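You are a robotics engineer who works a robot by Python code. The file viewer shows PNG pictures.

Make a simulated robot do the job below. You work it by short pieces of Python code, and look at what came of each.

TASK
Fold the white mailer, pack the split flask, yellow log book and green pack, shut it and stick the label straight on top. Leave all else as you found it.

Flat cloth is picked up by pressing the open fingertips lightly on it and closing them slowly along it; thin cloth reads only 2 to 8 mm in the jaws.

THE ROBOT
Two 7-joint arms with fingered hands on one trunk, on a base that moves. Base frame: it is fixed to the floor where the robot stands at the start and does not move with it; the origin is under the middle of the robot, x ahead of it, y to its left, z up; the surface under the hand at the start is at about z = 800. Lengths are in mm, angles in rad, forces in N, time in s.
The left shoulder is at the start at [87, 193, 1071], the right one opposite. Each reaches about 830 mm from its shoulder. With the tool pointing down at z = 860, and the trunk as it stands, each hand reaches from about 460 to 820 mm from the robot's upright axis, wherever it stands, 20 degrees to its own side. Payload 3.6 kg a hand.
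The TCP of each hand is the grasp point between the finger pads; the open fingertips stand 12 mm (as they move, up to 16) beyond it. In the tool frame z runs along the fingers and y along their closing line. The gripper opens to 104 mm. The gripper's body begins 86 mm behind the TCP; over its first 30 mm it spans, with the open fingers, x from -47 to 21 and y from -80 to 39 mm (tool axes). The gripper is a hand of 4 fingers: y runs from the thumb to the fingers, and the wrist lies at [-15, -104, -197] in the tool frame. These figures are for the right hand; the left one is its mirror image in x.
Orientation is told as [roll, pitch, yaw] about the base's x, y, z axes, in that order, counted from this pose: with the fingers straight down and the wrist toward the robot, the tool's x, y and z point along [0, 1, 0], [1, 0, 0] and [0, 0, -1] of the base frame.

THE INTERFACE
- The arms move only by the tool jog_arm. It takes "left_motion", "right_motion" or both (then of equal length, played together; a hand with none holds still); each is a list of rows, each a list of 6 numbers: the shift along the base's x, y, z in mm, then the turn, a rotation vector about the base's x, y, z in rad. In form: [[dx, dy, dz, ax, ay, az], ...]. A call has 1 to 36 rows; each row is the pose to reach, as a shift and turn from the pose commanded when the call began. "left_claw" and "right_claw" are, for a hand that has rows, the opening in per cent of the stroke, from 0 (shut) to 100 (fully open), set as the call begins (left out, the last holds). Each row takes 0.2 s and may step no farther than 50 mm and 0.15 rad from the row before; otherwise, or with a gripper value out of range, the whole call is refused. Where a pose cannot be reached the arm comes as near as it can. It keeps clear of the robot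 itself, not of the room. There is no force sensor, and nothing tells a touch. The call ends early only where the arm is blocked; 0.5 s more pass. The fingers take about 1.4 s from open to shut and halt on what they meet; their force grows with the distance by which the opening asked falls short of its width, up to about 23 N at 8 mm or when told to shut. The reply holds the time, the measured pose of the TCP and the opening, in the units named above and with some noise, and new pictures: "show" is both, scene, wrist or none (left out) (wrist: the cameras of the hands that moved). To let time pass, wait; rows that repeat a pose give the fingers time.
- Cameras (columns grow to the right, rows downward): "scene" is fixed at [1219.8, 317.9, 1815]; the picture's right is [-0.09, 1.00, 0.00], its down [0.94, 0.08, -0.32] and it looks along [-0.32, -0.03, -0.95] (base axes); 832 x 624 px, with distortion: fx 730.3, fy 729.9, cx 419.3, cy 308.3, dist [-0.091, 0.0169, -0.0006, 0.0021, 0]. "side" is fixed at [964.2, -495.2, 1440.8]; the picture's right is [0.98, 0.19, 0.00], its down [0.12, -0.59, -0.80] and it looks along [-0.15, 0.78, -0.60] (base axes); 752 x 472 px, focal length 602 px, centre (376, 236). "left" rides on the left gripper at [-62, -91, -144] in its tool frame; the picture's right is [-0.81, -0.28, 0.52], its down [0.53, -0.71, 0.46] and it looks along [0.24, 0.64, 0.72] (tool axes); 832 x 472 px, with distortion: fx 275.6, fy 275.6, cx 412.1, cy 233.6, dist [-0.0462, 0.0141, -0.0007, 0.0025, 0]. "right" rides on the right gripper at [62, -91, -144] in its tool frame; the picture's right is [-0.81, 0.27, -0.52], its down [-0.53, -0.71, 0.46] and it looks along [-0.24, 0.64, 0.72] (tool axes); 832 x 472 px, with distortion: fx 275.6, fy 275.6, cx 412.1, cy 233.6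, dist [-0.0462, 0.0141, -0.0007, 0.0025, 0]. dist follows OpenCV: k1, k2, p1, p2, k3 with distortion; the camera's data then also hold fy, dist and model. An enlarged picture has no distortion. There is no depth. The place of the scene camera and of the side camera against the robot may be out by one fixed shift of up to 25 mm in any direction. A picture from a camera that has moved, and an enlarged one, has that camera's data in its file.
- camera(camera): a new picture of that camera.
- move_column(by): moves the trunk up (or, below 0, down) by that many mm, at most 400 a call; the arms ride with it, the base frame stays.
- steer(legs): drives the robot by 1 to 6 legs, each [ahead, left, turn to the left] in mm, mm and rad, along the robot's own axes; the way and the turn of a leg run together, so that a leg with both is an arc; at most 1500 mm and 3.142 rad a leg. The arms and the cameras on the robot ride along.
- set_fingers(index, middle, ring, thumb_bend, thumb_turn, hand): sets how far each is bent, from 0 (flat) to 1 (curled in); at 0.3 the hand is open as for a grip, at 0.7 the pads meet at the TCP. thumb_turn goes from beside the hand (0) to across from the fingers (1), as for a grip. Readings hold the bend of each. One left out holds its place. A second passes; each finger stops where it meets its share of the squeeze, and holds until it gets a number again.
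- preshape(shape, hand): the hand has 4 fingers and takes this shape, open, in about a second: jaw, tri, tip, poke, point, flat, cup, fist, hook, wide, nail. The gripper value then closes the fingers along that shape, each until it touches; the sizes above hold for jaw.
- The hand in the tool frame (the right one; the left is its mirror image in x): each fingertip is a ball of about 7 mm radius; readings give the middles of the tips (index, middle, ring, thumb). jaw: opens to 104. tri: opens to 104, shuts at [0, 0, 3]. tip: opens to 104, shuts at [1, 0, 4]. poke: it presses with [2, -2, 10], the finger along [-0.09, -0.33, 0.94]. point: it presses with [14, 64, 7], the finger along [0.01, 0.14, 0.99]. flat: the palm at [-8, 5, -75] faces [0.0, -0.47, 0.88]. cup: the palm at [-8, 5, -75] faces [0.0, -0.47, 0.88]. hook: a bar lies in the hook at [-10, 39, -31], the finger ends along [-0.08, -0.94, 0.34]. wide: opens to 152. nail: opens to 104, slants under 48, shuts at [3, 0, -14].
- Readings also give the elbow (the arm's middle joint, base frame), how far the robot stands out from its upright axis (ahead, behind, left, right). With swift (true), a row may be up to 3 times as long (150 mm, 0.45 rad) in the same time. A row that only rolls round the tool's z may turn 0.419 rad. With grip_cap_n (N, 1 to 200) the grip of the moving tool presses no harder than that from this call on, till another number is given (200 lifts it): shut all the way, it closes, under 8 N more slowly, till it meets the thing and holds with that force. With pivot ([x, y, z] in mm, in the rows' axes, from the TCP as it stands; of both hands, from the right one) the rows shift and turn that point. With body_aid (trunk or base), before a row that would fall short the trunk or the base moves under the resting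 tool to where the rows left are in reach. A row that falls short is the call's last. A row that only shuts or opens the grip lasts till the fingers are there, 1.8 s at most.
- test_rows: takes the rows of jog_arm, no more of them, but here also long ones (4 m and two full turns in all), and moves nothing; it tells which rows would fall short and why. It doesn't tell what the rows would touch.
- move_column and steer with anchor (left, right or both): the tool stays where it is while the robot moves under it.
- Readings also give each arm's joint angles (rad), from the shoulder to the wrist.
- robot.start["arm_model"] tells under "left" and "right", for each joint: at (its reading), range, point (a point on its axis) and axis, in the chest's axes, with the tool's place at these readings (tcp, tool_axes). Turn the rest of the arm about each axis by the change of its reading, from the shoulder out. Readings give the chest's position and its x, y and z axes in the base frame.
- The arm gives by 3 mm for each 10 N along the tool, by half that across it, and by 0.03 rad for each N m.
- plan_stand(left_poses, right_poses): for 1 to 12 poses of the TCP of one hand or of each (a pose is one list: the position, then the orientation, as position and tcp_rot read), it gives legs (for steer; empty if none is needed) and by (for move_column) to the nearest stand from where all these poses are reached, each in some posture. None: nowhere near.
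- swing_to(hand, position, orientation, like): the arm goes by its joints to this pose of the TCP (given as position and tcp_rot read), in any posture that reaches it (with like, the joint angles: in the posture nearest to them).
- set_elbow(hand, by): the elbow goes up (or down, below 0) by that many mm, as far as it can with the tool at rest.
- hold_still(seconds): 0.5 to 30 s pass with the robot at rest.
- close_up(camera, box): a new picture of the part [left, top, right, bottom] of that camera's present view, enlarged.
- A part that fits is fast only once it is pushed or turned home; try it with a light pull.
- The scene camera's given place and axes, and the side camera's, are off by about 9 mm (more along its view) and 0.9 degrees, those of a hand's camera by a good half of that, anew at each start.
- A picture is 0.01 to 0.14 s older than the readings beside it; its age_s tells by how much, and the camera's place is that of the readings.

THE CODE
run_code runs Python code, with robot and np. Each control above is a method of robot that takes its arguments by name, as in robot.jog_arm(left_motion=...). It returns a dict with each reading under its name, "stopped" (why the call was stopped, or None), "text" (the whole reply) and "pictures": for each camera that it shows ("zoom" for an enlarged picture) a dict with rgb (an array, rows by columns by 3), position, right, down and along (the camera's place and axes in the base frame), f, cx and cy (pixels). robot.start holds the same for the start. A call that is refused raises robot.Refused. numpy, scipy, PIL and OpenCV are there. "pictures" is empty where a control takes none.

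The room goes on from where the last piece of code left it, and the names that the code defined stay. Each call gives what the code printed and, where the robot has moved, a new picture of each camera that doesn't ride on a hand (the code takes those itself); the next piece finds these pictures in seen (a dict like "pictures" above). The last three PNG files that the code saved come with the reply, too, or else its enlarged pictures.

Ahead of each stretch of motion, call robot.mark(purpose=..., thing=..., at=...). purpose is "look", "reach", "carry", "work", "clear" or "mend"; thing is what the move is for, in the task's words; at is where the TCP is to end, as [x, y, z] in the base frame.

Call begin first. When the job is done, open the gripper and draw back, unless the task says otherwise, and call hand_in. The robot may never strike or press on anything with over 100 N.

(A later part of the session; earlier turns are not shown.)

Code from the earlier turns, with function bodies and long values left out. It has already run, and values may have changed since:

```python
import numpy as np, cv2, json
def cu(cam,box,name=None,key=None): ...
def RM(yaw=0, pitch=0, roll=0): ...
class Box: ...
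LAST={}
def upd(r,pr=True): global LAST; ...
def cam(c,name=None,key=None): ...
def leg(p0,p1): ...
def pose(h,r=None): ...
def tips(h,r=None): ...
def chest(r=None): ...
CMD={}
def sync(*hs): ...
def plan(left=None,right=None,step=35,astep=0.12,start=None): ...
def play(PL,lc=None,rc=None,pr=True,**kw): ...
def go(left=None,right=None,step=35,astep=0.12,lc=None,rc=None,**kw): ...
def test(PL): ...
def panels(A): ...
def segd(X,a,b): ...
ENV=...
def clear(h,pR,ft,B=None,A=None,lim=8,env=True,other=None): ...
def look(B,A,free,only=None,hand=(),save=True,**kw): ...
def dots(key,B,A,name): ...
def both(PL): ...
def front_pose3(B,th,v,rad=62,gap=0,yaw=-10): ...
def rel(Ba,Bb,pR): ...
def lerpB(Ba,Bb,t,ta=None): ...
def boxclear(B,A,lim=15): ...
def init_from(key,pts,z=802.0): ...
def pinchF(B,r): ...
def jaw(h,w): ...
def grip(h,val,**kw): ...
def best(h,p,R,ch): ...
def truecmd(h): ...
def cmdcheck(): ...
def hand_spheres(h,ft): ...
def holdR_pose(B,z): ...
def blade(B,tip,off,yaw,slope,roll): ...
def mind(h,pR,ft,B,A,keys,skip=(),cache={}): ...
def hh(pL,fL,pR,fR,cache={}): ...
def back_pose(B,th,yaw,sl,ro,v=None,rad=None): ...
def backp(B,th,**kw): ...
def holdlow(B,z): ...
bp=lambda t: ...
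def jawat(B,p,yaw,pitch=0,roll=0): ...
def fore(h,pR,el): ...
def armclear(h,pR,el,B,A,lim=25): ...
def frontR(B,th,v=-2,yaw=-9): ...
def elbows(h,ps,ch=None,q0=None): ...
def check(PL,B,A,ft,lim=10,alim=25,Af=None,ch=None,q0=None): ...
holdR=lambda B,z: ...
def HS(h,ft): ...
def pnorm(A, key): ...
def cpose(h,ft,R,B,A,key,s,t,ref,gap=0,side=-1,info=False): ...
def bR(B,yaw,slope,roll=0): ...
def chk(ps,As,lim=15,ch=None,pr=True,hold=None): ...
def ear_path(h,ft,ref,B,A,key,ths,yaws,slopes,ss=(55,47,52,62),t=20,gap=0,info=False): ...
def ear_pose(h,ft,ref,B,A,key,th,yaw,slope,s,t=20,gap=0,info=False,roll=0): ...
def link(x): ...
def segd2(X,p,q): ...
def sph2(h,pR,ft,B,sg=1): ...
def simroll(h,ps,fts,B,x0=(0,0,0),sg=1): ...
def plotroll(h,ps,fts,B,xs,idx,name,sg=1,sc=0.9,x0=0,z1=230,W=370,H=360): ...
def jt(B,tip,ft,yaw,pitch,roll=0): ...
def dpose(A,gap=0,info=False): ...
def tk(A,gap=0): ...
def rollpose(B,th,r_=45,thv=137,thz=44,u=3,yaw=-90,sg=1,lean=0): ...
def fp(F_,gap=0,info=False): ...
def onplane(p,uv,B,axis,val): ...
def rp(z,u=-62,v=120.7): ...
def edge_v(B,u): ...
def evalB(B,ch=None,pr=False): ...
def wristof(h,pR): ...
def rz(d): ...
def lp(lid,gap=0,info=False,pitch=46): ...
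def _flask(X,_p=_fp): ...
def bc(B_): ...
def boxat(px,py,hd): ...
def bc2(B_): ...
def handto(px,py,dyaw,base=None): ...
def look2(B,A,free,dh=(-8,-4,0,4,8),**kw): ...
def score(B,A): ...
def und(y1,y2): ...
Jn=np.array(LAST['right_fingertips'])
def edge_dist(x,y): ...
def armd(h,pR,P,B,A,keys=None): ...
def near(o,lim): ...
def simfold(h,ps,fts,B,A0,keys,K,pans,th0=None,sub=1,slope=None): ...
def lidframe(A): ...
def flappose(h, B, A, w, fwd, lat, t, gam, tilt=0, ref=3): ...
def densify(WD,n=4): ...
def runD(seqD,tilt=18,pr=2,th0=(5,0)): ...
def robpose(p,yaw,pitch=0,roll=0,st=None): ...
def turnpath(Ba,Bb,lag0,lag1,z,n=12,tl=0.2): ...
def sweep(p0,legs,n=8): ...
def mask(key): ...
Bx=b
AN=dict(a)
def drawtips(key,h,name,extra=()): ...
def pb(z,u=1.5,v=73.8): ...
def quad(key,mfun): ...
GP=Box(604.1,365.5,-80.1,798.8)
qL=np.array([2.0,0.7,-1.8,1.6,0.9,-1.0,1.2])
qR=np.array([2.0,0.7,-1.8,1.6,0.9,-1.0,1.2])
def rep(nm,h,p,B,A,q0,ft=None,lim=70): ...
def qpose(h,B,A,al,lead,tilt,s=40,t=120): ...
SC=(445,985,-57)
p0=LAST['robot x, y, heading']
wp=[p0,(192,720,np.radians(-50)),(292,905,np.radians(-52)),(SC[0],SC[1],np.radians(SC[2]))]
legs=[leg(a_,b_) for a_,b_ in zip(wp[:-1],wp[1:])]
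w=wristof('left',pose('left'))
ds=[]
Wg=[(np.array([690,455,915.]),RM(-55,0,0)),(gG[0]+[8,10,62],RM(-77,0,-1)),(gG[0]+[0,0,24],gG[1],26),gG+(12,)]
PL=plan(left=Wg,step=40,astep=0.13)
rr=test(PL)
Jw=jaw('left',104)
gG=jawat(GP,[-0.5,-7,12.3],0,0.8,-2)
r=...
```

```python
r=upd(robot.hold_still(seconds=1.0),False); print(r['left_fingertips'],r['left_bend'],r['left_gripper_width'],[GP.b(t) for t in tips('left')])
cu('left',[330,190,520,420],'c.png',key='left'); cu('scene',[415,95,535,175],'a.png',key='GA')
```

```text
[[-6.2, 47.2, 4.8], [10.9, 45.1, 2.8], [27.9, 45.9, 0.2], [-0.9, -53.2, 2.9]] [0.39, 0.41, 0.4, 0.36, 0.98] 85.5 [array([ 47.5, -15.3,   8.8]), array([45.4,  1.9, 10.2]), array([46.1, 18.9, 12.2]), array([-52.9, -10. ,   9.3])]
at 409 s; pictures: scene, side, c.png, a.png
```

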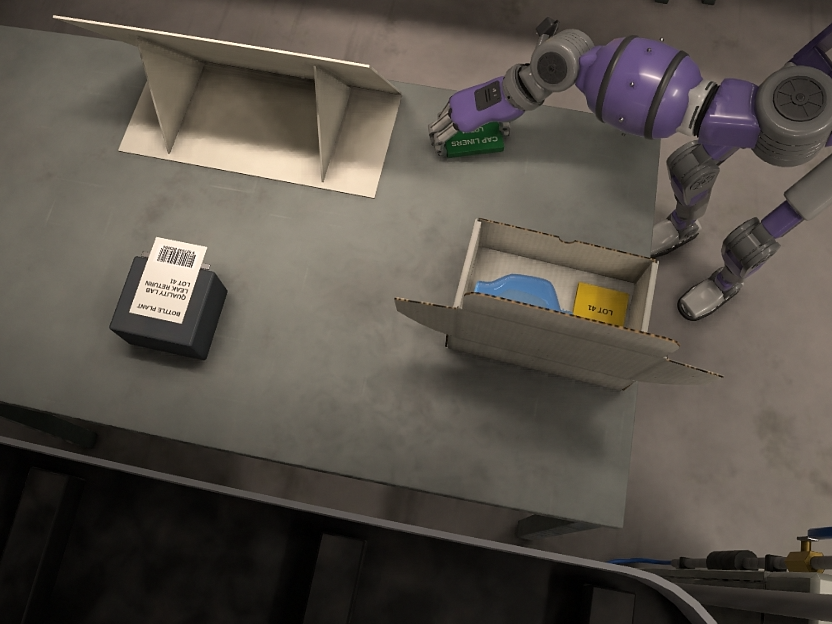

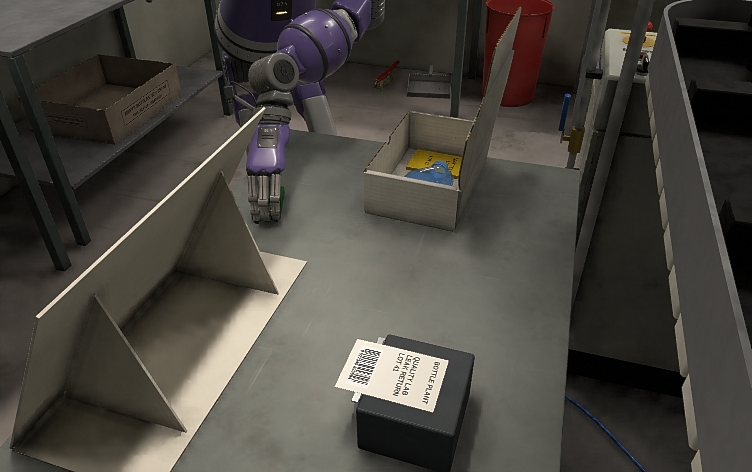

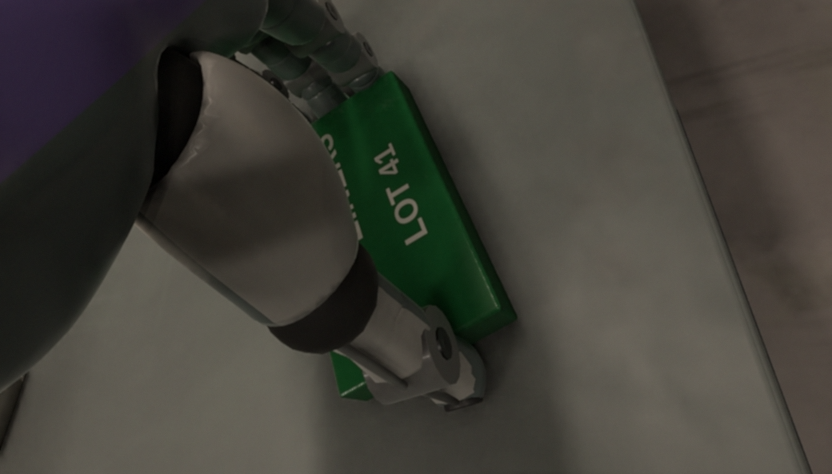

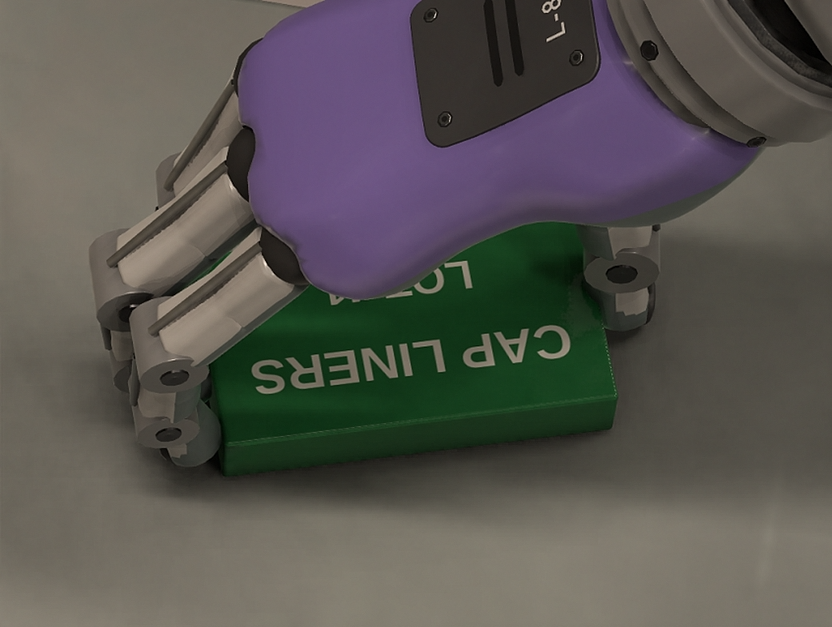

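```python
b,a=look(Bx,AN,['F','B','lid'],save=False); Bx=b; AN=dict(a)
def pg(z,u=3.5,v=64): return jawat(Bx,[u,v,z],0,0.8,-2)
robot.mark(purpose='carry',thing='green pack',at=pg(19.5)[0].tolist())
g0=CMD['left']
r=play({'left':[(g0[0]+[0,0,z],g0[1]) for z in(4,12,26)]},pr=False)
p=cam('left',key='left'); im=p['rgb'].astype(float); m=(im[...,1]-im[...,0])>18; ys,xs_=np.nonzero(m[200:420,360:520]); print('green px',len(ys),xs_.mean()+360,ys.mean()+200,r['left_gripper_width'])
if r['left_gripper_width']>82 and len(ys)>4000:
    W=[(g0[0]+[12,18,65],RM(-75,0.8,-2),30),(np.array([720,490,922.]),RM(-42,0.8,-2)),jawat(Bx,[-60,62,122],-4,0.8,-2),pg(108,-4)]
    PL=plan(left=W,step=38,astep=0.12); rr=test(PL)
    if 'every row' in rr['text']: r=play(PL)
print(r['left_fingertips'],Bx.b(pose('left')[0]))
cu('scene',[440,170,720,400],'a.png',key='FA'); cu('side',[330,40,540,240],'b.png',key='FB'); cam('left','c.png',key='left')
```

```text
box [881.6 486.3 802.3] -9.83 tilt [0. 0.] {'F': 87.2, 'eFL': 90, 'B': 85.5, 'eBL': 90, 'eBR': 90, 'eFR': 90, 'lid': -0.7, 'dL': 1.6, 'dR': 0.7, 'tuck': 0, 'oL': 87.2, 'iL': 180, 'bL': 76, 'oR': 89.8, 'iR': 179.8, 'bR': 80} cost 92 n 683
green px 5388 420.9233481811433 296.13455827765404 85.5
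every row is in reach
left fingertips at the last pose, as now bent (base frame): [[932.0, 536.0, 905.0], [934.0, 553.0, 907.0], [937.0, 570.0, 909.0], [834.0, 558.0, 906.0]]
t 413.4 rows 12
  left [886.9 551.7 908.8] err [-1.7  1.6 -1.5] [-0.1  0.2 -0.2] w 85.6 bend [0.39, 0.41, 0.41, 0.36, 0.98] q [1.96, 0.5, -1.56, 1.57, 0.83, -1.7, 1.87] el [894.0, 860.2, 1120.4]
[[-5.7, 45.3, 5.6], [10.9, 45.1, 2.8], [27.0, 45.4, 0.5], [-0.1, -55.0, 3.4]] [ -6.   65.3 106.5]
at 413 s; pictures: scene, side, a.png, b.png, c.png
```

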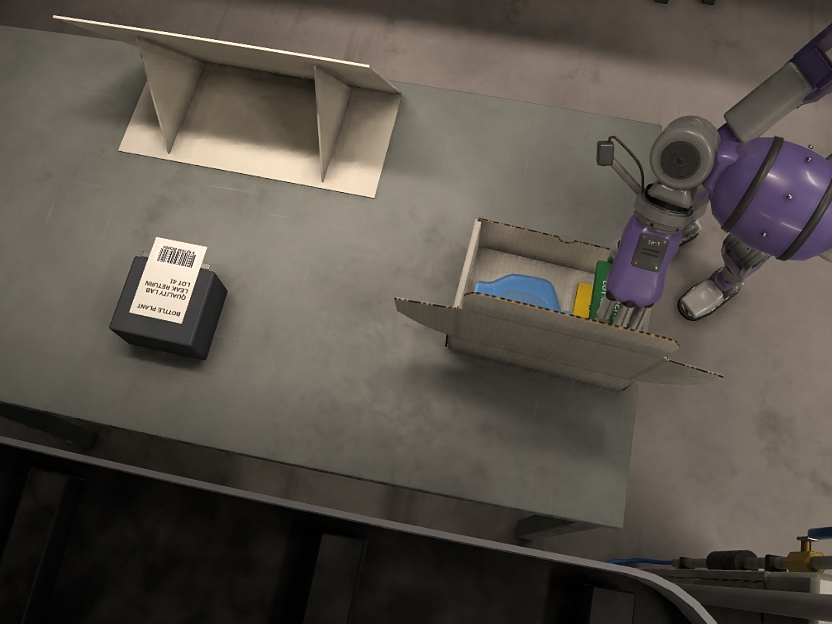

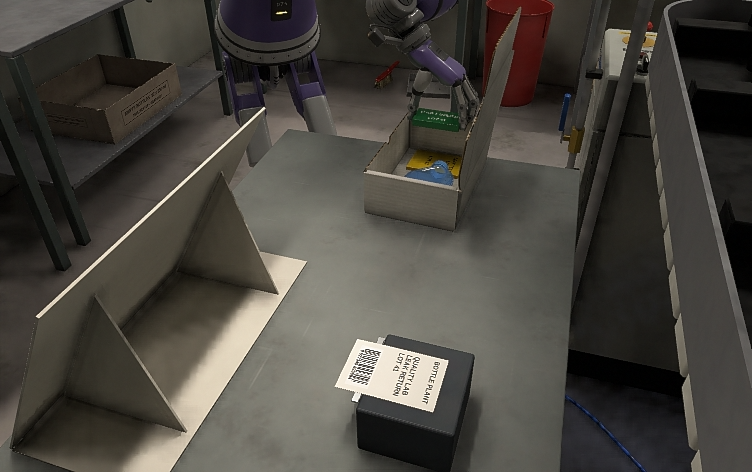

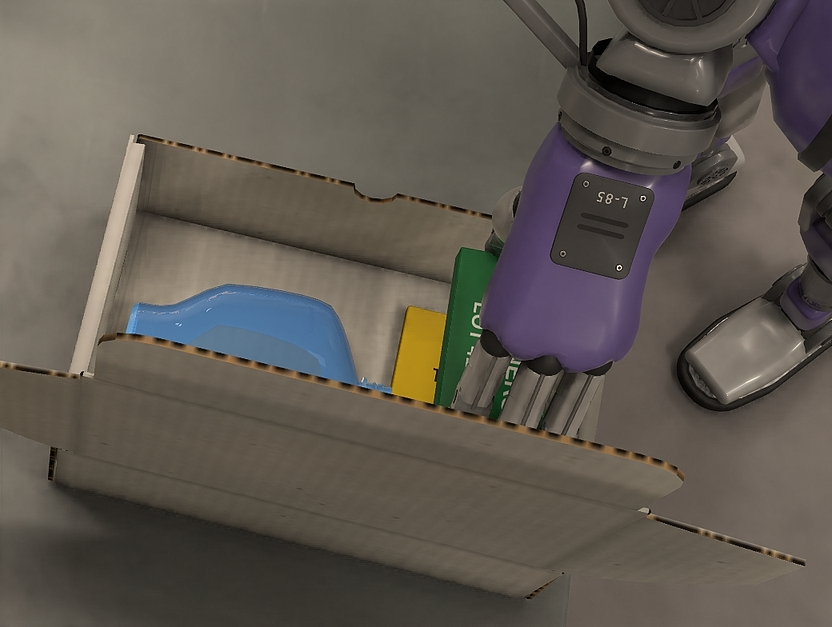

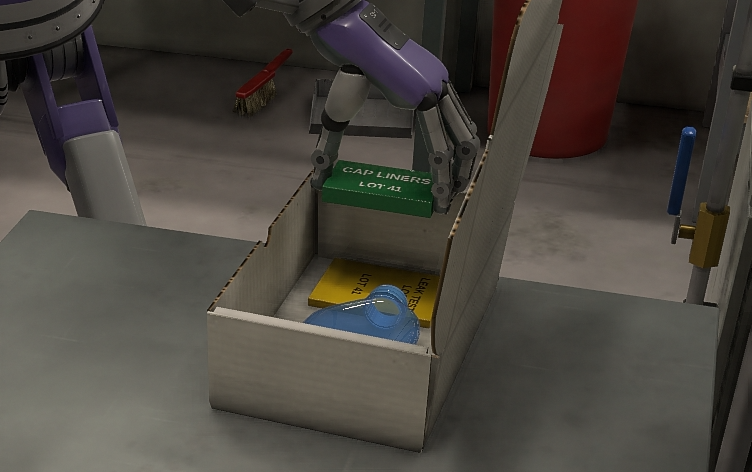

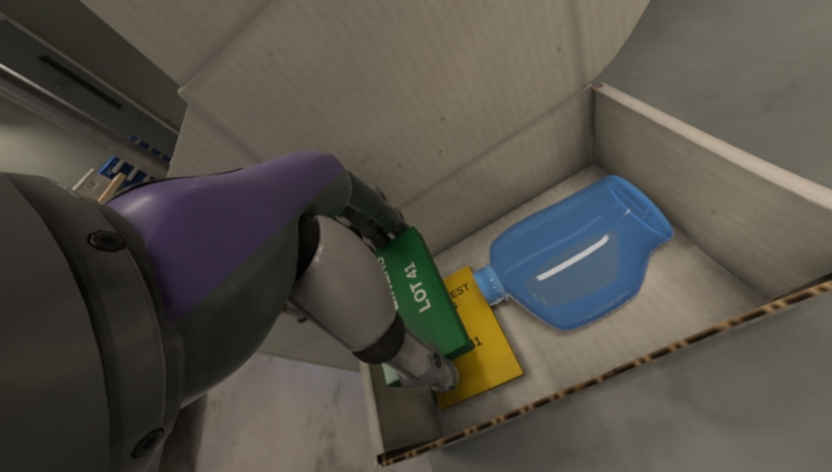

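```python
r=go(left=[pg(92,4.5,63.5)+(18,),pg(34,5,63.5)+(24,),pg(20,5,63.5)+(7,)])
print(Bx.b(pose('left')[0]))
if not r['stopped']:
    robot.mark(purpose='clear',thing='green pack',at=pg(105)[0].tolist())
    q0=pg(20.5,3,63.5)
    r=play({'left':[q0,q0]+plan(left=[pg(45,1,64)+(13,),pg(106,-2,66)+(31,)],start={'left':q0})['left']},lc=69)
cu('scene',[440,170,720,400],'a.png',key='FA'); cu('side',[330,40,540,240],'b.png',key='FB'); cam('left','c.png',key='left')
```

```text
t 415.0 rows 6
  left [895.3 548.8 822.2] err [-2.1  0.8 -0.1] [-0.1  0.1 -0.2] w 87.2 bend [0.39, 0.41, 0.41, 0.35, 0.98] q [1.82, 0.46, -1.62, 1.44, 0.71, -1.54, 1.91] el [885.0, 858.2, 1081.6]
[ 2.8 63.9 19.9]
t 416.6 rows 6
  left [890.3 553.8 908.8] err [-0.6  2.1  0.5] [-0.2  0.1 -0.1] w 98.1 bend [0.3, 0.3, 0.3, 0.35, 0.97] q [1.95, 0.51, -1.55, 1.58, 0.82, -1.69, 1.87] el [895.9, 863.3, 1120.1]
at 417 s; pictures: scene, side, a.png, b.png, c.png
```

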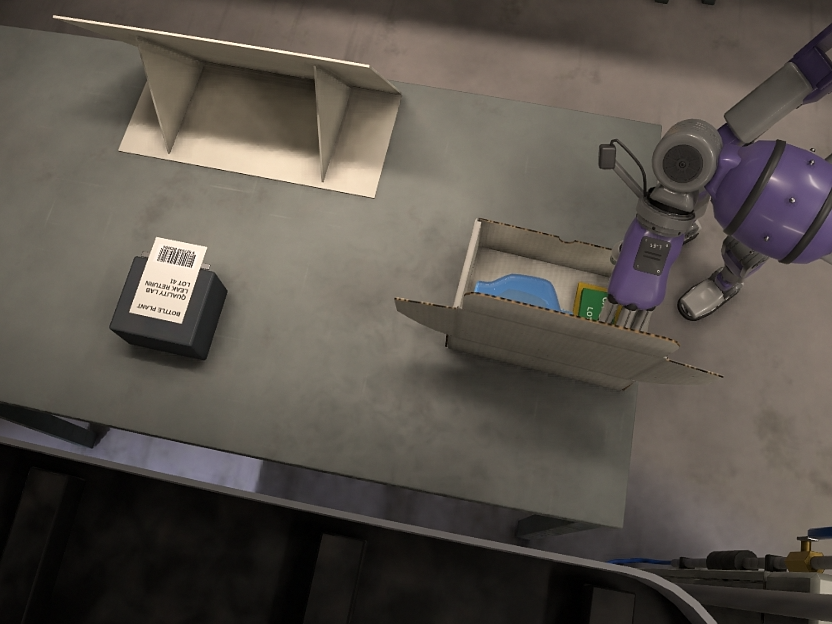

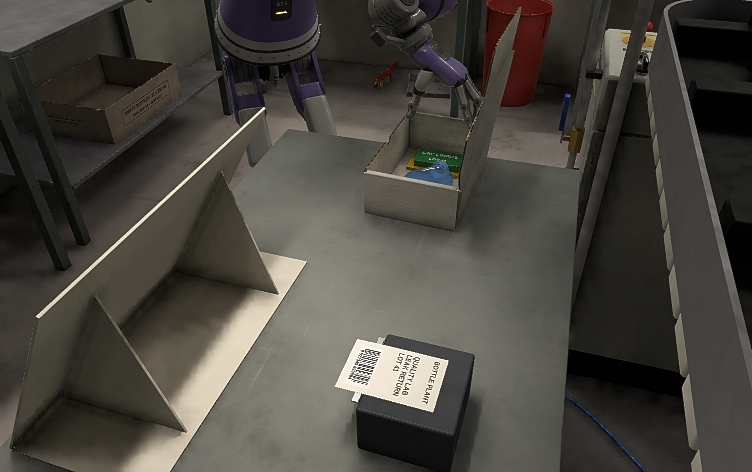

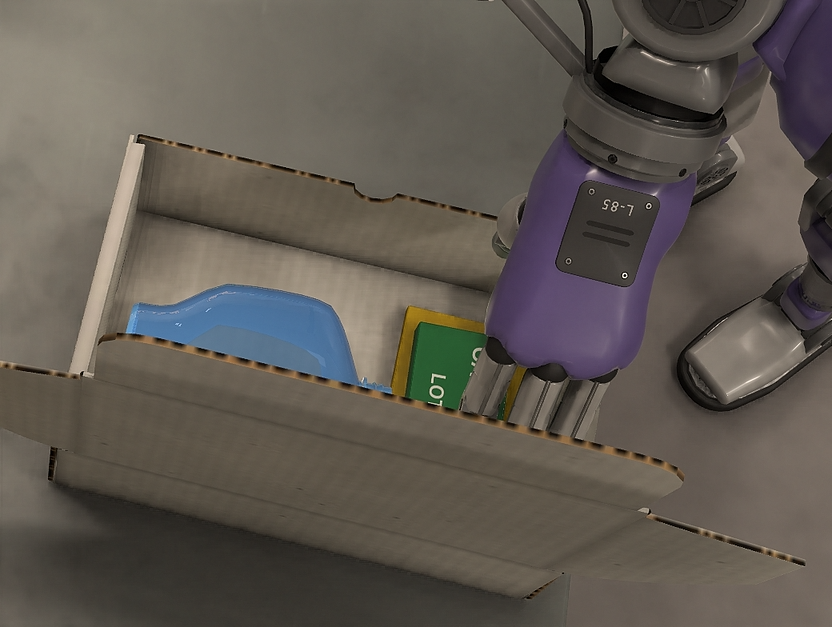

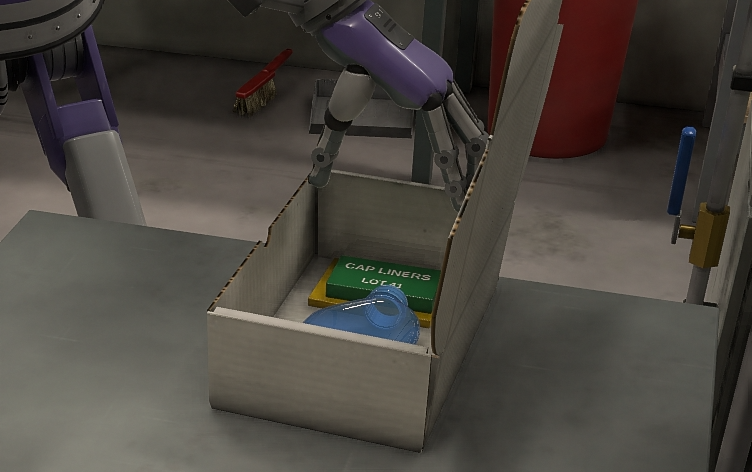

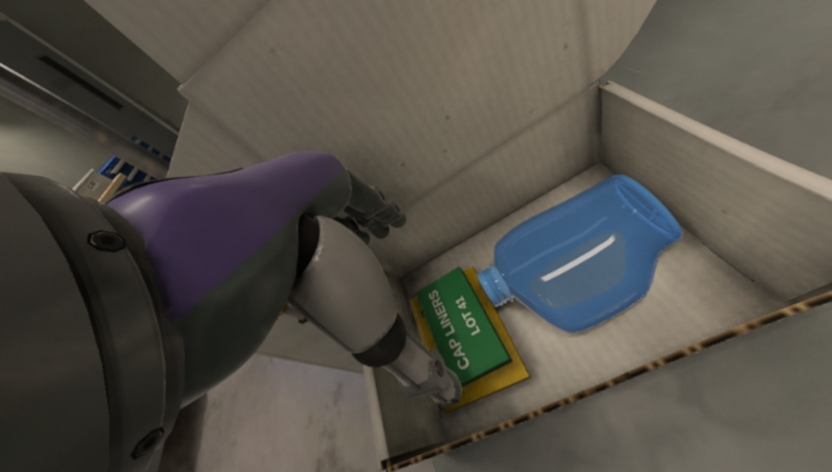

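```python
ENV.pop('green',None); ENV.pop('book',None)
chC=chest(); Bc=Box(772,518,-65,802.3)
def qpose(h,B,A,al,lead,tilt=45,s=45,t=112,back=0):
    key='dR' if h=='right' else 'dL'; A_=dict(A,**{key:al})
    o,d,e,_=panels(A_)[key]; n=pnorm(A_,key); p=o+d*s+e*t
    z0=-d*np.cos(np.radians(tilt))-e*np.sin(np.radians(tilt)); y0=-n; c,s_=np.cos(np.radians(lead)),np.sin(np.radians(lead))
    z=z0*c+y0*s_; y=y0*c-z0*s_
    return (B.w(*(p-z0*back)),B.R@np.c_[np.cross(y,z),y,z])
AT=dict(AN,tuck=60,lid=0)
seqQ=[(0,0,0,60,30),(0,0,0,0,30),(0,0,0,0,2),(12,20,0,0,2),(30,18,0,0,2),(60,0,3,0,2),(97,-24,8,0,2),(97,-24,30,0,2),(97,-24,52,0,2),(85,-15,52,0,24),(85,-15,52,60,24)]
qq={'left':np.array(LAST['left_joint angles']),'right':qR.copy()}
for al,ld,lid,bk,w in seqQ:
    A_=dict(AT,lid=lid,dL=al,dR=al); P_={h:qpose(h,Bc,A_,al,ld,back=bk) for h in('left','right')}
    print('--',al,ld,lid,bk,'TCP',Bc.b(P_['left'][0]).round(),'wrist',Bc.b(wristof('left',P_['left'])).round(),clear('right',P_['right'],jaw('right',w),None,None,lim=70,other=(P_['left'],jaw('left',w))))
    for h in('left','right'): qq[h]=rep(h,h,P_[h],Bc,A_,qq[h],jaw(h,w),50)
```

```text
-- 0 0 0 60 TCP [100. 201. 235.] wrist [  6. 351. 371.] guide:middle1 52
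left d 589 err 0 [ 1.9  0.6 -0.9  0.6  1.8 -1.3  0.1] [ 907.  879. 1127.] {} 
right d 475 err 0 [ 2.1  1.  -1.6  1.5  1.7 -0.7  0.9] [ 211.  519. 1162.] {} 
-- 0 0 0 0 TCP [ 96. 159. 192.] wrist [  3. 309. 329.] guide:ring1 57
left d 568 err 0 [ 1.8  0.6 -0.9  0.9  1.7 -1.1  0.2] [ 909.  894. 1090.] {} 
right d 468 err 0 [ 2.1  0.9 -1.6  1.6  1.6 -0.6  1.1] [ 234.  513. 1152.] {} 
-- 0 0 0 0 TCP [ 96. 159. 192.] wrist [  3. 309. 329.] guide:ring1 63
left d 568 err 0 [ 1.8  0.6 -0.9  0.9  1.7 -1.1  0.2] [ 909.  894. 1090.] {} dL:middle_tip -1
right d 468 err 0 [ 2.1  0.9 -1.6  1.6  1.6 -0.6  1.1] [ 234.  513. 1152.] {} dR:middle_tip -1
-- 12 20 0 0 TCP [ 87. 158. 193.] wrist [-91. 237. 303.] 
left d 458 err 0 [ 1.6  0.9 -1.   1.6  0.9 -0.7  1.3] [ 931.  987. 1066.] {} dL:thumb_tip -1
right d 381 err 0 [ 1.9  0.9 -1.6  2.   0.4 -1.   2.2] [ 230.  515. 1126.] {} dR:thumb_tip -1
-- 30 18 0 0 TCP [ 74. 153. 194.] wrist [-116.  177.  309.] 
left d 416 err 0 [ 1.5  0.8 -1.   1.8  0.5 -1.   1.7] [ 924.  978. 1048.] {} dL:thumb_tip -1
right d 369 err 0 [ 1.9  0.8 -1.5  2.   0.4 -1.5  2.4] [ 276.  508. 1111.] {} dR:thumb_tip -1
-- 60 0 3 0 TCP [ 51. 136. 194.] wrist [-127.  121.  327.] 
left d 396 err 0 [ 1.5  0.7 -0.9  1.9  0.4 -1.5  2. ] [ 911.  945. 1034.] {} dL:middle_tip -1
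right d 378 err 0 [ 1.8  0.6 -1.3  2.   0.4 -1.8  2.6] [ 331.  510. 1087.] {} dR:middle_tip -1
-- 97 -24 8 0 TCP [ 36. 109. 190.] wrist [-137.   73.  326.] other:wrist 59
left d 385 err 0 [ 1.4  0.5 -0.8  2.   0.3 -1.7  2.4] [876. 911. 994.] {} dL:middle_tip -3 (thumb2 -1)
right d 394 err 6 [ 1.7  0.4 -1.3  1.9  0.4 -2.   3. ] [ 380.  524. 1064.] {} dR:middle_tip -3 (thumb2 -1)
-- 97 -24 30 0 TCP [ -1. 109. 163.] wrist [-213.   73.  224.] other:wrist 59
left d 334 err 0 [ 0.9  0.5 -0.7  2.2 -0.3 -1.4  2.5] [832. 995. 914.] {} dL:middle_tip -3 (thumb2 -1)
right d 356 err 0 [ 1.3  0.4 -1.2  2.1 -0.4 -2.   2.9] [355. 574. 960.] {} dR:middle_tip -3 (thumb2 -1)
-- 97 -24 52 0 TCP [-25. 109. 123.] wrist [-245.   73.  101.] table:wrist 68; other:wrist 59
left d 374 err 0 [ 0.4  0.2 -0.3  2.  -1.  -0.6  2.7] [ 681. 1049.  845.] {} F:palm 9; eFL:ring2 9; dL:middle_tip -3 (thumb2 -1); oL:ring2 2; bL:ring3 2 (ring2 2); iL:ring3 2 (ring2 3)
right d 398 err 0 [ 0.8  0.3 -1.   1.9 -1.2 -1.5  3. ] [316. 702. 862.] {} F:palm 9; eFR:ring2 9; dR:middle_tip -3 (thumb2 -1); oR:ring2 3; bR:ring3 3; iR:ring3 3
-- 85 -15 52 0 TCP [-25. 118. 123.] wrist [-244.   83.   96.] table:wrist 64; other:wrist 78
left d 377 err 0 [ 0.5  0.3 -0.4  2.  -1.1 -0.6  2.7] [ 698. 1056.  849.] {} dL:middle_tip 9; oL:ring_tip 10; bL:ring_tip 10; iL:ring_tip 12
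right d 396 err 0 [ 0.9  0.4 -1.1  1.9 -1.2 -1.6  2.9] [307. 670. 877.] {} dR:middle_tip 9; oR:ring_tip 12; bR:ring_tip 12
-- 85 -15 52 60 TCP [-85. 122. 121.] wrist [-304.   87.   94.] table:flange 67; other:wrist 85
left d 337 err 0 [ 0.2  0.3 -0.3  2.2 -1.1 -0.6  2.7] [ 665. 1111.  853.] {} oL:ring_tip 10; bL:ring_tip 10
right d 366 err 0 [ 0.8  0.4 -1.2  2.  -1.3 -1.7  2.9] [284. 694. 867.] {}
at 417 s; pictures: none, as the robot has not moved
```

```python
def tpose(B,A,lid,be,lead,v=-75,s=50,back=0,yaw=0):
    A_=dict(A,lid=lid,tuck=be); o,d,e,_=panels(A_)['tuck']; p=o+d*(s+back)+e*v
    ang=np.degrees(np.arctan2(-d[0],d[2]))
    return (B.w(*p),RM(B.hd+yaw,ang+lead,0)),A_
Lhold=jawat(Bc,[-82.5,70,52],-6,0); J0=jaw('left',2)
q=np.array(LAST['right_joint angles'])
for lid,be,ld,bk,w in[(0,0,10,55,30),(0,0,10,0,30),(0,0,10,0,2),(0,25,22,0,2),(-4,55,8,0,2),(-8,85,-10,0,2),(-10,106,-22,0,2),(-3,64,0,0,2),(-3,62,0,60,30)]:
    p,A_=tpose(Bc,AN,lid,be,ld,back=bk); print('--',lid,be,'TCP',Bc.b(p[0]).round(),'wrist',Bc.b(wristof('right',p)).round(),'hh %.0f'%hh(Lhold,J0,p,jaw('right',w)))
    q=rep('T','right',p,Bc,A_,q,jaw('right',w),50)
rep('hold','left',Lhold,Bc,AN,qL,J0)
def fpush(h,B,A,al,R,w,s=47,t=106):
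    key='dR' if h=='right' else 'dL'; Jx=jaw(h,w)
    return cpose(h,Jx,R,B,dict(A,**{key:al}),key,s,t,Jx[1])
for h in('left','right'):
    q=qL; A_=dict(AT,lid=3); p70=qpose(h,Bc,A_,70,-18,s=50,t=110); q=rep(h+' pinch70',h,p70,Bc,dict(A_,dL=70,dR=70),q,jaw(h,2),50)
    R1=qpose(h,Bc,A_,70,-26)[1]
    for al,lid in((72,3),(98,6),(98,30),(98,52)):
        A_=dict(AT,lid=lid,dL=al,dR=al); p=fpush(h,Bc,A_,al,R1,55); print('   TCP',Bc.b(p[0]).round(),'wrist',Bc.b(wristof(h,p)).round(),[Bc.b(p[0]+p[1]@j).round() for j in jaw(h,55)]); q=rep('%s push %d %d'%(h,al,lid),h,p,Bc,A_,q,jaw(h,55),50)
```

```text
-- 0 0 TCP [108. -75. 344.] wrist [-14. -90. 530.] hh 254
T d 524 err 0 [ 2.5  0.3 -1.6  1.2  1.3 -1.4  1.1] [ 406.  540. 1268.] {} 
-- 0 0 TCP [104. -75. 289.] wrist [-18. -90. 475.] hh 211
T d 504 err 0 [ 2.4  0.4 -1.7  1.4  1.2 -1.3  1.2] [ 396.  529. 1247.] {} 
-- 0 0 TCP [104. -75. 289.] wrist [-18. -90. 475.] hh 211
T d 504 err 0 [ 2.4  0.4 -1.7  1.4  1.2 -1.3  1.2] [ 396.  529. 1247.] {} tuck:thumb_tip -1
-- 0 25 TCP [ 82. -75. 286.] wrist [-127.  -90.  361.] hh 92
T d 392 err 0 [ 2.4  0.5 -1.9  1.9  0.3 -1.5  1.8] [ 365.  515. 1224.] {} tuck:thumb_tip -2
-- -4 55 TCP [ 75. -75. 272.] wrist [-146.  -90.  302.] hh 63
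T d 380 err 0 [ 2.3  0.5 -2.   2.   0.  -1.6  1.9] [ 374.  512. 1199.] {} tuck:thumb_tip -0
-- -8 85 TCP [ 74. -75. 251.] wrist [-149.  -90.  250.] hh 39
T d 388 err 0 [ 2.2  0.4 -2.   1.9 -0.2 -1.7  2. ] [ 384.  511. 1168.] {} tuck:middle_tip -1
-- -10 106 TCP [ 77. -75. 233.] wrist [-144.  -90.  205.] hh 40
T d 406 err 0 [ 2.1  0.4 -2.1  1.9 -0.4 -1.8  2. ] [ 391.  513. 1139.] {} tuck:middle_tip -3 (thumb2 0)
-- -3 64 TCP [ 67. -75. 266.] wrist [-155.  -90.  288.] hh 52
T d 374 err 0 [ 2.3  0.5 -2.   2.  -0.  -1.7  1.9] [ 378.  512. 1196.] {} tuck:index_tip -1
-- -3 62 TCP [ 19. -75. 302.] wrist [-202.  -90.  332.] hh 57
T d 331 err 0 [ 2.4  0.5 -1.9  2.2  0.1 -1.8  1.9] [ 373.  517. 1227.] {} 
hold d 352 err 0 [ 2.   0.8 -1.8  2.1  0.7 -1.1  1.3] [ 937.  957. 1127.] {} F:thumb_tip -1
left pinch70 d 405 err 0 [ 2.   0.9 -1.5  1.9  0.8 -1.1  2.3] [ 941.  970. 1137.] {} dL:middle_tip -2 (thumb2 2)
   TCP [ 52. 168. 209.] wrist [-104.  219.  360.] [array([ 78., 190., 199.]), array([ 67., 194., 187.]), array([ 54., 201., 179.]), array([ 32., 141., 219.])]
left push 72 3 d 436 err 0 [ 2.1  1.  -1.6  1.7  1.1 -0.9  2. ] [ 945.  994. 1156.] {} dL:thumb_tip -0
   TCP [ 21.  96. 207.] wrist [-135.  147.  358.] [array([ 48., 117., 197.]), array([ 36., 121., 185.]), array([ 24., 129., 177.]), array([  2.,  68., 217.])]
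left push 98 6 d 390 err 0 [ 2.1  0.9 -1.5  1.9  1.  -1.1  2.3] [ 942.  976. 1152.] {} dL:index_tip -0
   TCP [-17.  96. 177.] wrist [-173.  147.  328.] [array([  9., 118., 168.]), array([ -2., 122., 156.]), array([-15., 129., 147.]), array([-37.,  69., 187.])]
left push 98 30 d 353 err 0 [ 2.   1.  -1.5  2.1  0.9 -1.1  2.4] [ 945. 1004. 1136.] {} tuck:thumb1 -2; dL:index_tip -0
   TCP [-38.  97. 138.] wrist [-195.  147.  289.] [array([-12., 118., 129.]), array([-23., 122., 117.]), array([-36., 129., 108.]), array([-58.,  69., 148.])]
left push 98 52 d 337 err 0 [ 1.9  1.  -1.5  2.2  0.7 -1.1  2.5] [ 944. 1019. 1115.] {} tuck:thumb2 -10; dL:index_tip 0
right pinch70 d 370 err 0 [ 1.8  0.7 -1.3  2.   0.6 -1.7  2.7] [ 303.  508. 1097.] {} dR:middle_tip -2 (thumb2 2)
   TCP [  52. -168.  209.] wrist [-104. -219.  360.] [array([  78., -190.,  199.]), array([  67., -194.,  187.]), array([  54., -201.,  179.]), array([  32., -141.,  219.])]
right push 72 3 d 367 err 0 [ 1.9  0.9 -1.3  2.   0.8 -1.4  2.5] [ 244.  513. 1114.] {} dR:thumb_tip -0
   TCP [ 21. -96. 207.] wrist [-135. -147.  358.] [array([  48., -117.,  197.]), array([  36., -121.,  185.]), array([  24., -129.,  177.]), array([  2., -68., 217.])]
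right push 98 6 d 360 err 0 [ 1.8  0.7 -1.2  2.1  0.7 -1.6  2.7] [ 309.  508. 1095.] {} dR:index_tip 0
   TCP [-17. -96. 177.] wrist [-173. -147.  328.] [array([   9., -118.,  168.]), array([  -2., -122.,  156.]), array([ -15., -129.,  147.]), array([-37., -69., 187.])]
right push 98 30 d 326 err 0 [ 1.7  0.7 -1.2  2.2  0.6 -1.7  2.7] [ 301.  515. 1066.] {} tuck:thumb1 -2; dR:index_tip -0
   TCP [-38. -97. 138.] wrist [-195. -147.  289.] [array([ -12., -118.,  129.]), array([ -23., -122.,  117.]), array([ -36., -129.,  108.]), array([-58., -69., 148.])]
right push 98 52 d 312 err 0 [ 1.6  0.7 -1.2  2.3  0.5 -1.7  2.8] [ 293.  527. 1034.] {} tuck:thumb2 -10; dR:index_tip 0
at 417 s; pictures: none, as the robot has not moved
```

```python
b,a=look(Bx,AN,['F','B','lid'],hand=('left',),save=False); Bx=b; AN=dict(a)
gW=jawat(Bx,[-83.3,68,52],0,-1,0)
robot.mark(purpose='reach',thing='white mailer: front wall',at=gW[0].tolist())
r=upd(robot.preshape(shape='jaw',hand='left'),False)
W=[jawat(Bx,[-55,68,112],0,0,0),jawat(Bx,[-82,68,100],0,-1,0)+(22,),gW+(22,)]
PL=plan(left=W,step=28); check(PL,Bx,AN,{'left':jaw('left',35),'right':Jn},lim=8,alim=50)
r=play(PL,lc=33,grip_cap_n=200)
print(r['left_fingertips'],[Bx.b(t) for t in tips('left')])
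cam('left','c.png',key='left'); cu('side',[330,40,540,240],'b.png',key='FB')
```

```text
box [881.1 487.6 802.3] -9.65 tilt [0. 0.] {'F': 87.4, 'eFL': 90, 'B': 84.7, 'eBL': 90, 'eBR': 90, 'eFR': 90, 'lid': 0.2, 'dL': 1.6, 'dR': 0.7, 'tuck': 0, 'oL': 87.2, 'iL': 180, 'bL': 76, 'oR': 89.8, 'iR': 179.8, 'bR': 80} cost 91 n 858
t 422.0 rows 6
  left [811.1 568.1 852.3] err [ 0.8 -0.5 -2. ] [-0.1  0.1 -0.1] w 31.9 bend [0.58, 0.58, 0.57, 0.58, 1.0] q [1.85, 0.4, -1.59, 1.66, 0.8, -1.79, 2.05] el [875.6, 840.2, 1085.7]
[[-6.4, 22.4, 4.2], [11.3, 22.7, 4.2], [28.1, 23.5, 0.3], [0.0, -22.8, 2.5]] [array([-60.2,  61.2,  45.4]), array([-59.8,  78.9,  45.3]), array([-58.9,  95.7,  49.2]), array([-105.3,   67.7,   47.9])]
at 422 s; pictures: scene, side, c.png, b.png
```

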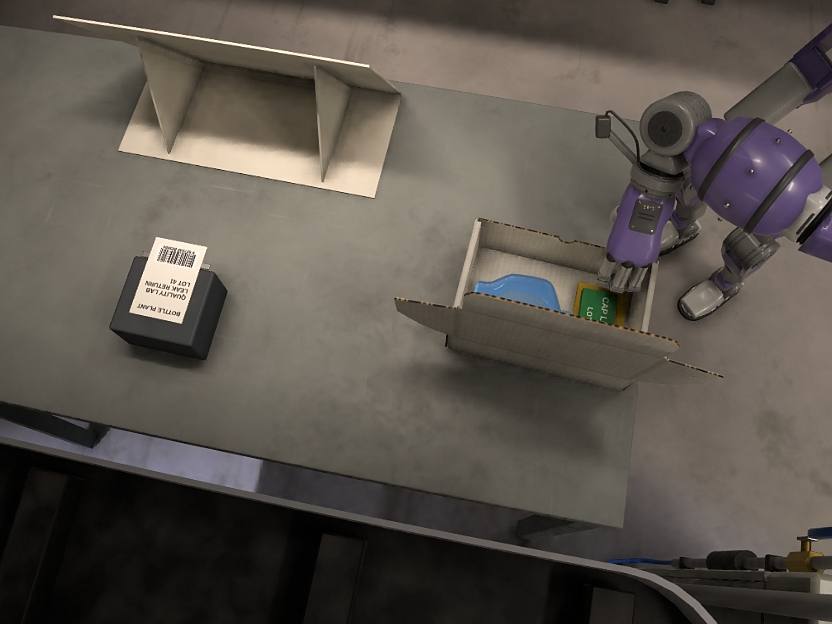

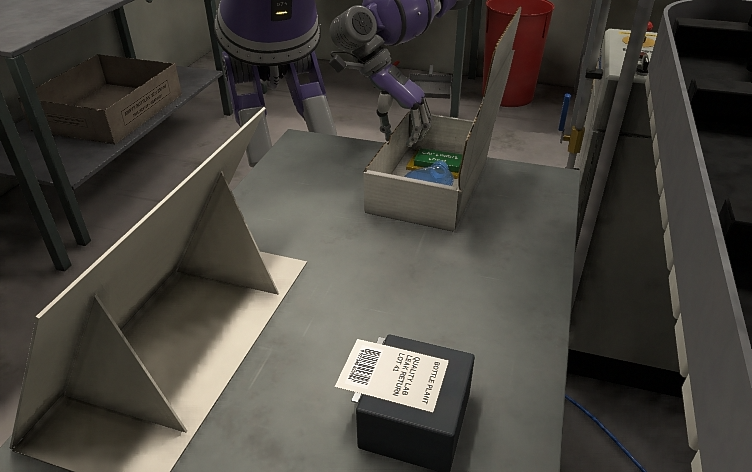

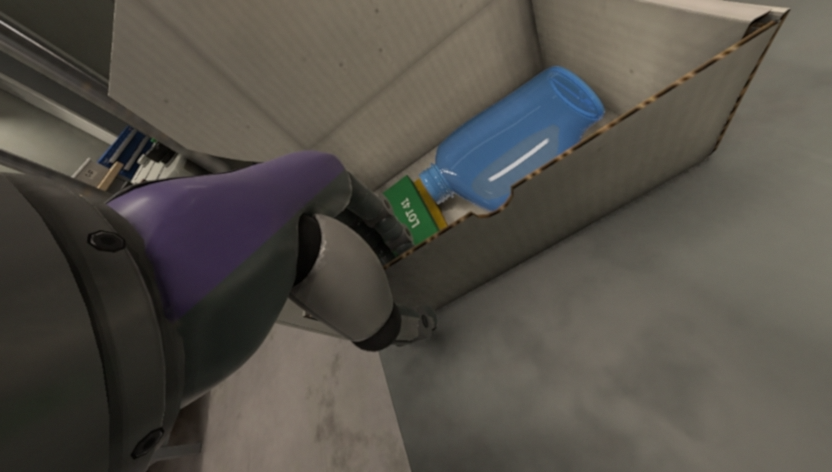

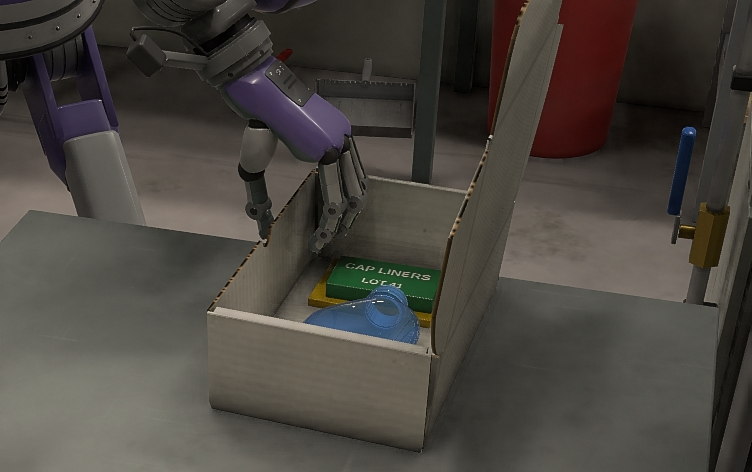

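```python
pb_=np.array([-83.3,68,0])
W=[]
for t in np.linspace(0,1,9)[1:]:
    B=lerpB(Bx,Bc,t); p=B.w(*pb_); p[2]=CMD['left'][0][2]-1; W.append((p,RM(B.hd-7*min(1,t*3),-1,0)))
    s_=boxclear(B,AN,70)
    if s_: print(round(t,2),s_)
PL=plan(left=W,step=15,astep=0.085); rr=test(PL); print(len(PL['left']))
if 'every row' in rr['text']:
    r=grip('left',0); 
    robot.mark(purpose='carry',thing='white mailer: turn it to the corner for shutting',at=W[-1][0].tolist())
    PL['left']=[CMD['left']]*2+PL['left']
    r=play(PL)
    b,a=look2(Bc,AN,['F','B','lid'],dh=(-12,-9,-6,-3,0,3,6,9,12,15,18))
    print(b.b(pose('left')[0]))
```

```text
every row is in reach
left fingertips at the last pose, as now bent (base frame): [[799.0, 599.0, 848.0], [815.0, 604.0, 848.0], [832.0, 608.0, 852.0], [790.0, 644.0, 850.0]]
13
t 423.8 rows 1
  left [810.9 568.  851.9] err [ 0.6 -0.6 -2.4] [-0.1  0.1 -0.2] w 0.1 bend [0.7, 0.71, 0.71, 0.69, 1.0] q [1.85, 0.4, -1.59, 1.66, 0.8, -1.79, 2.05] el [875.6, 840.2, 1085.7]
t 427.3 rows 15
  left [797.8 620.8 852.2] err [-0.6 -1.4 -1.1] [-0.2 -0.3  0.5] w 0.1 bend [0.67, 0.71, 0.73, 0.69, 1.0] q [1.93, 0.84, -1.74, 2.08, 0.74, -1.09, 1.22] el [937.6, 958.4, 1113.3]
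box [799.9 512.5 802.3] -49.22 tilt [0. 0.] {'F': 87.0, 'eFL': 90, 'B': 85.0, 'eBL': 90, 'eBR': 90, 'eFR': 90, 'lid': 0.4, 'dL': 1.6, 'dR': 0.7, 'tuck': 0, 'oL': 87.2, 'iL': 180, 'bL': 76, 'oR': 89.8, 'iR': 179.8, 'bR': 80} cost 55 n 521
[-83.4  69.1  49.9]
at 427 s; pictures: scene, side, a.png, b.png
```

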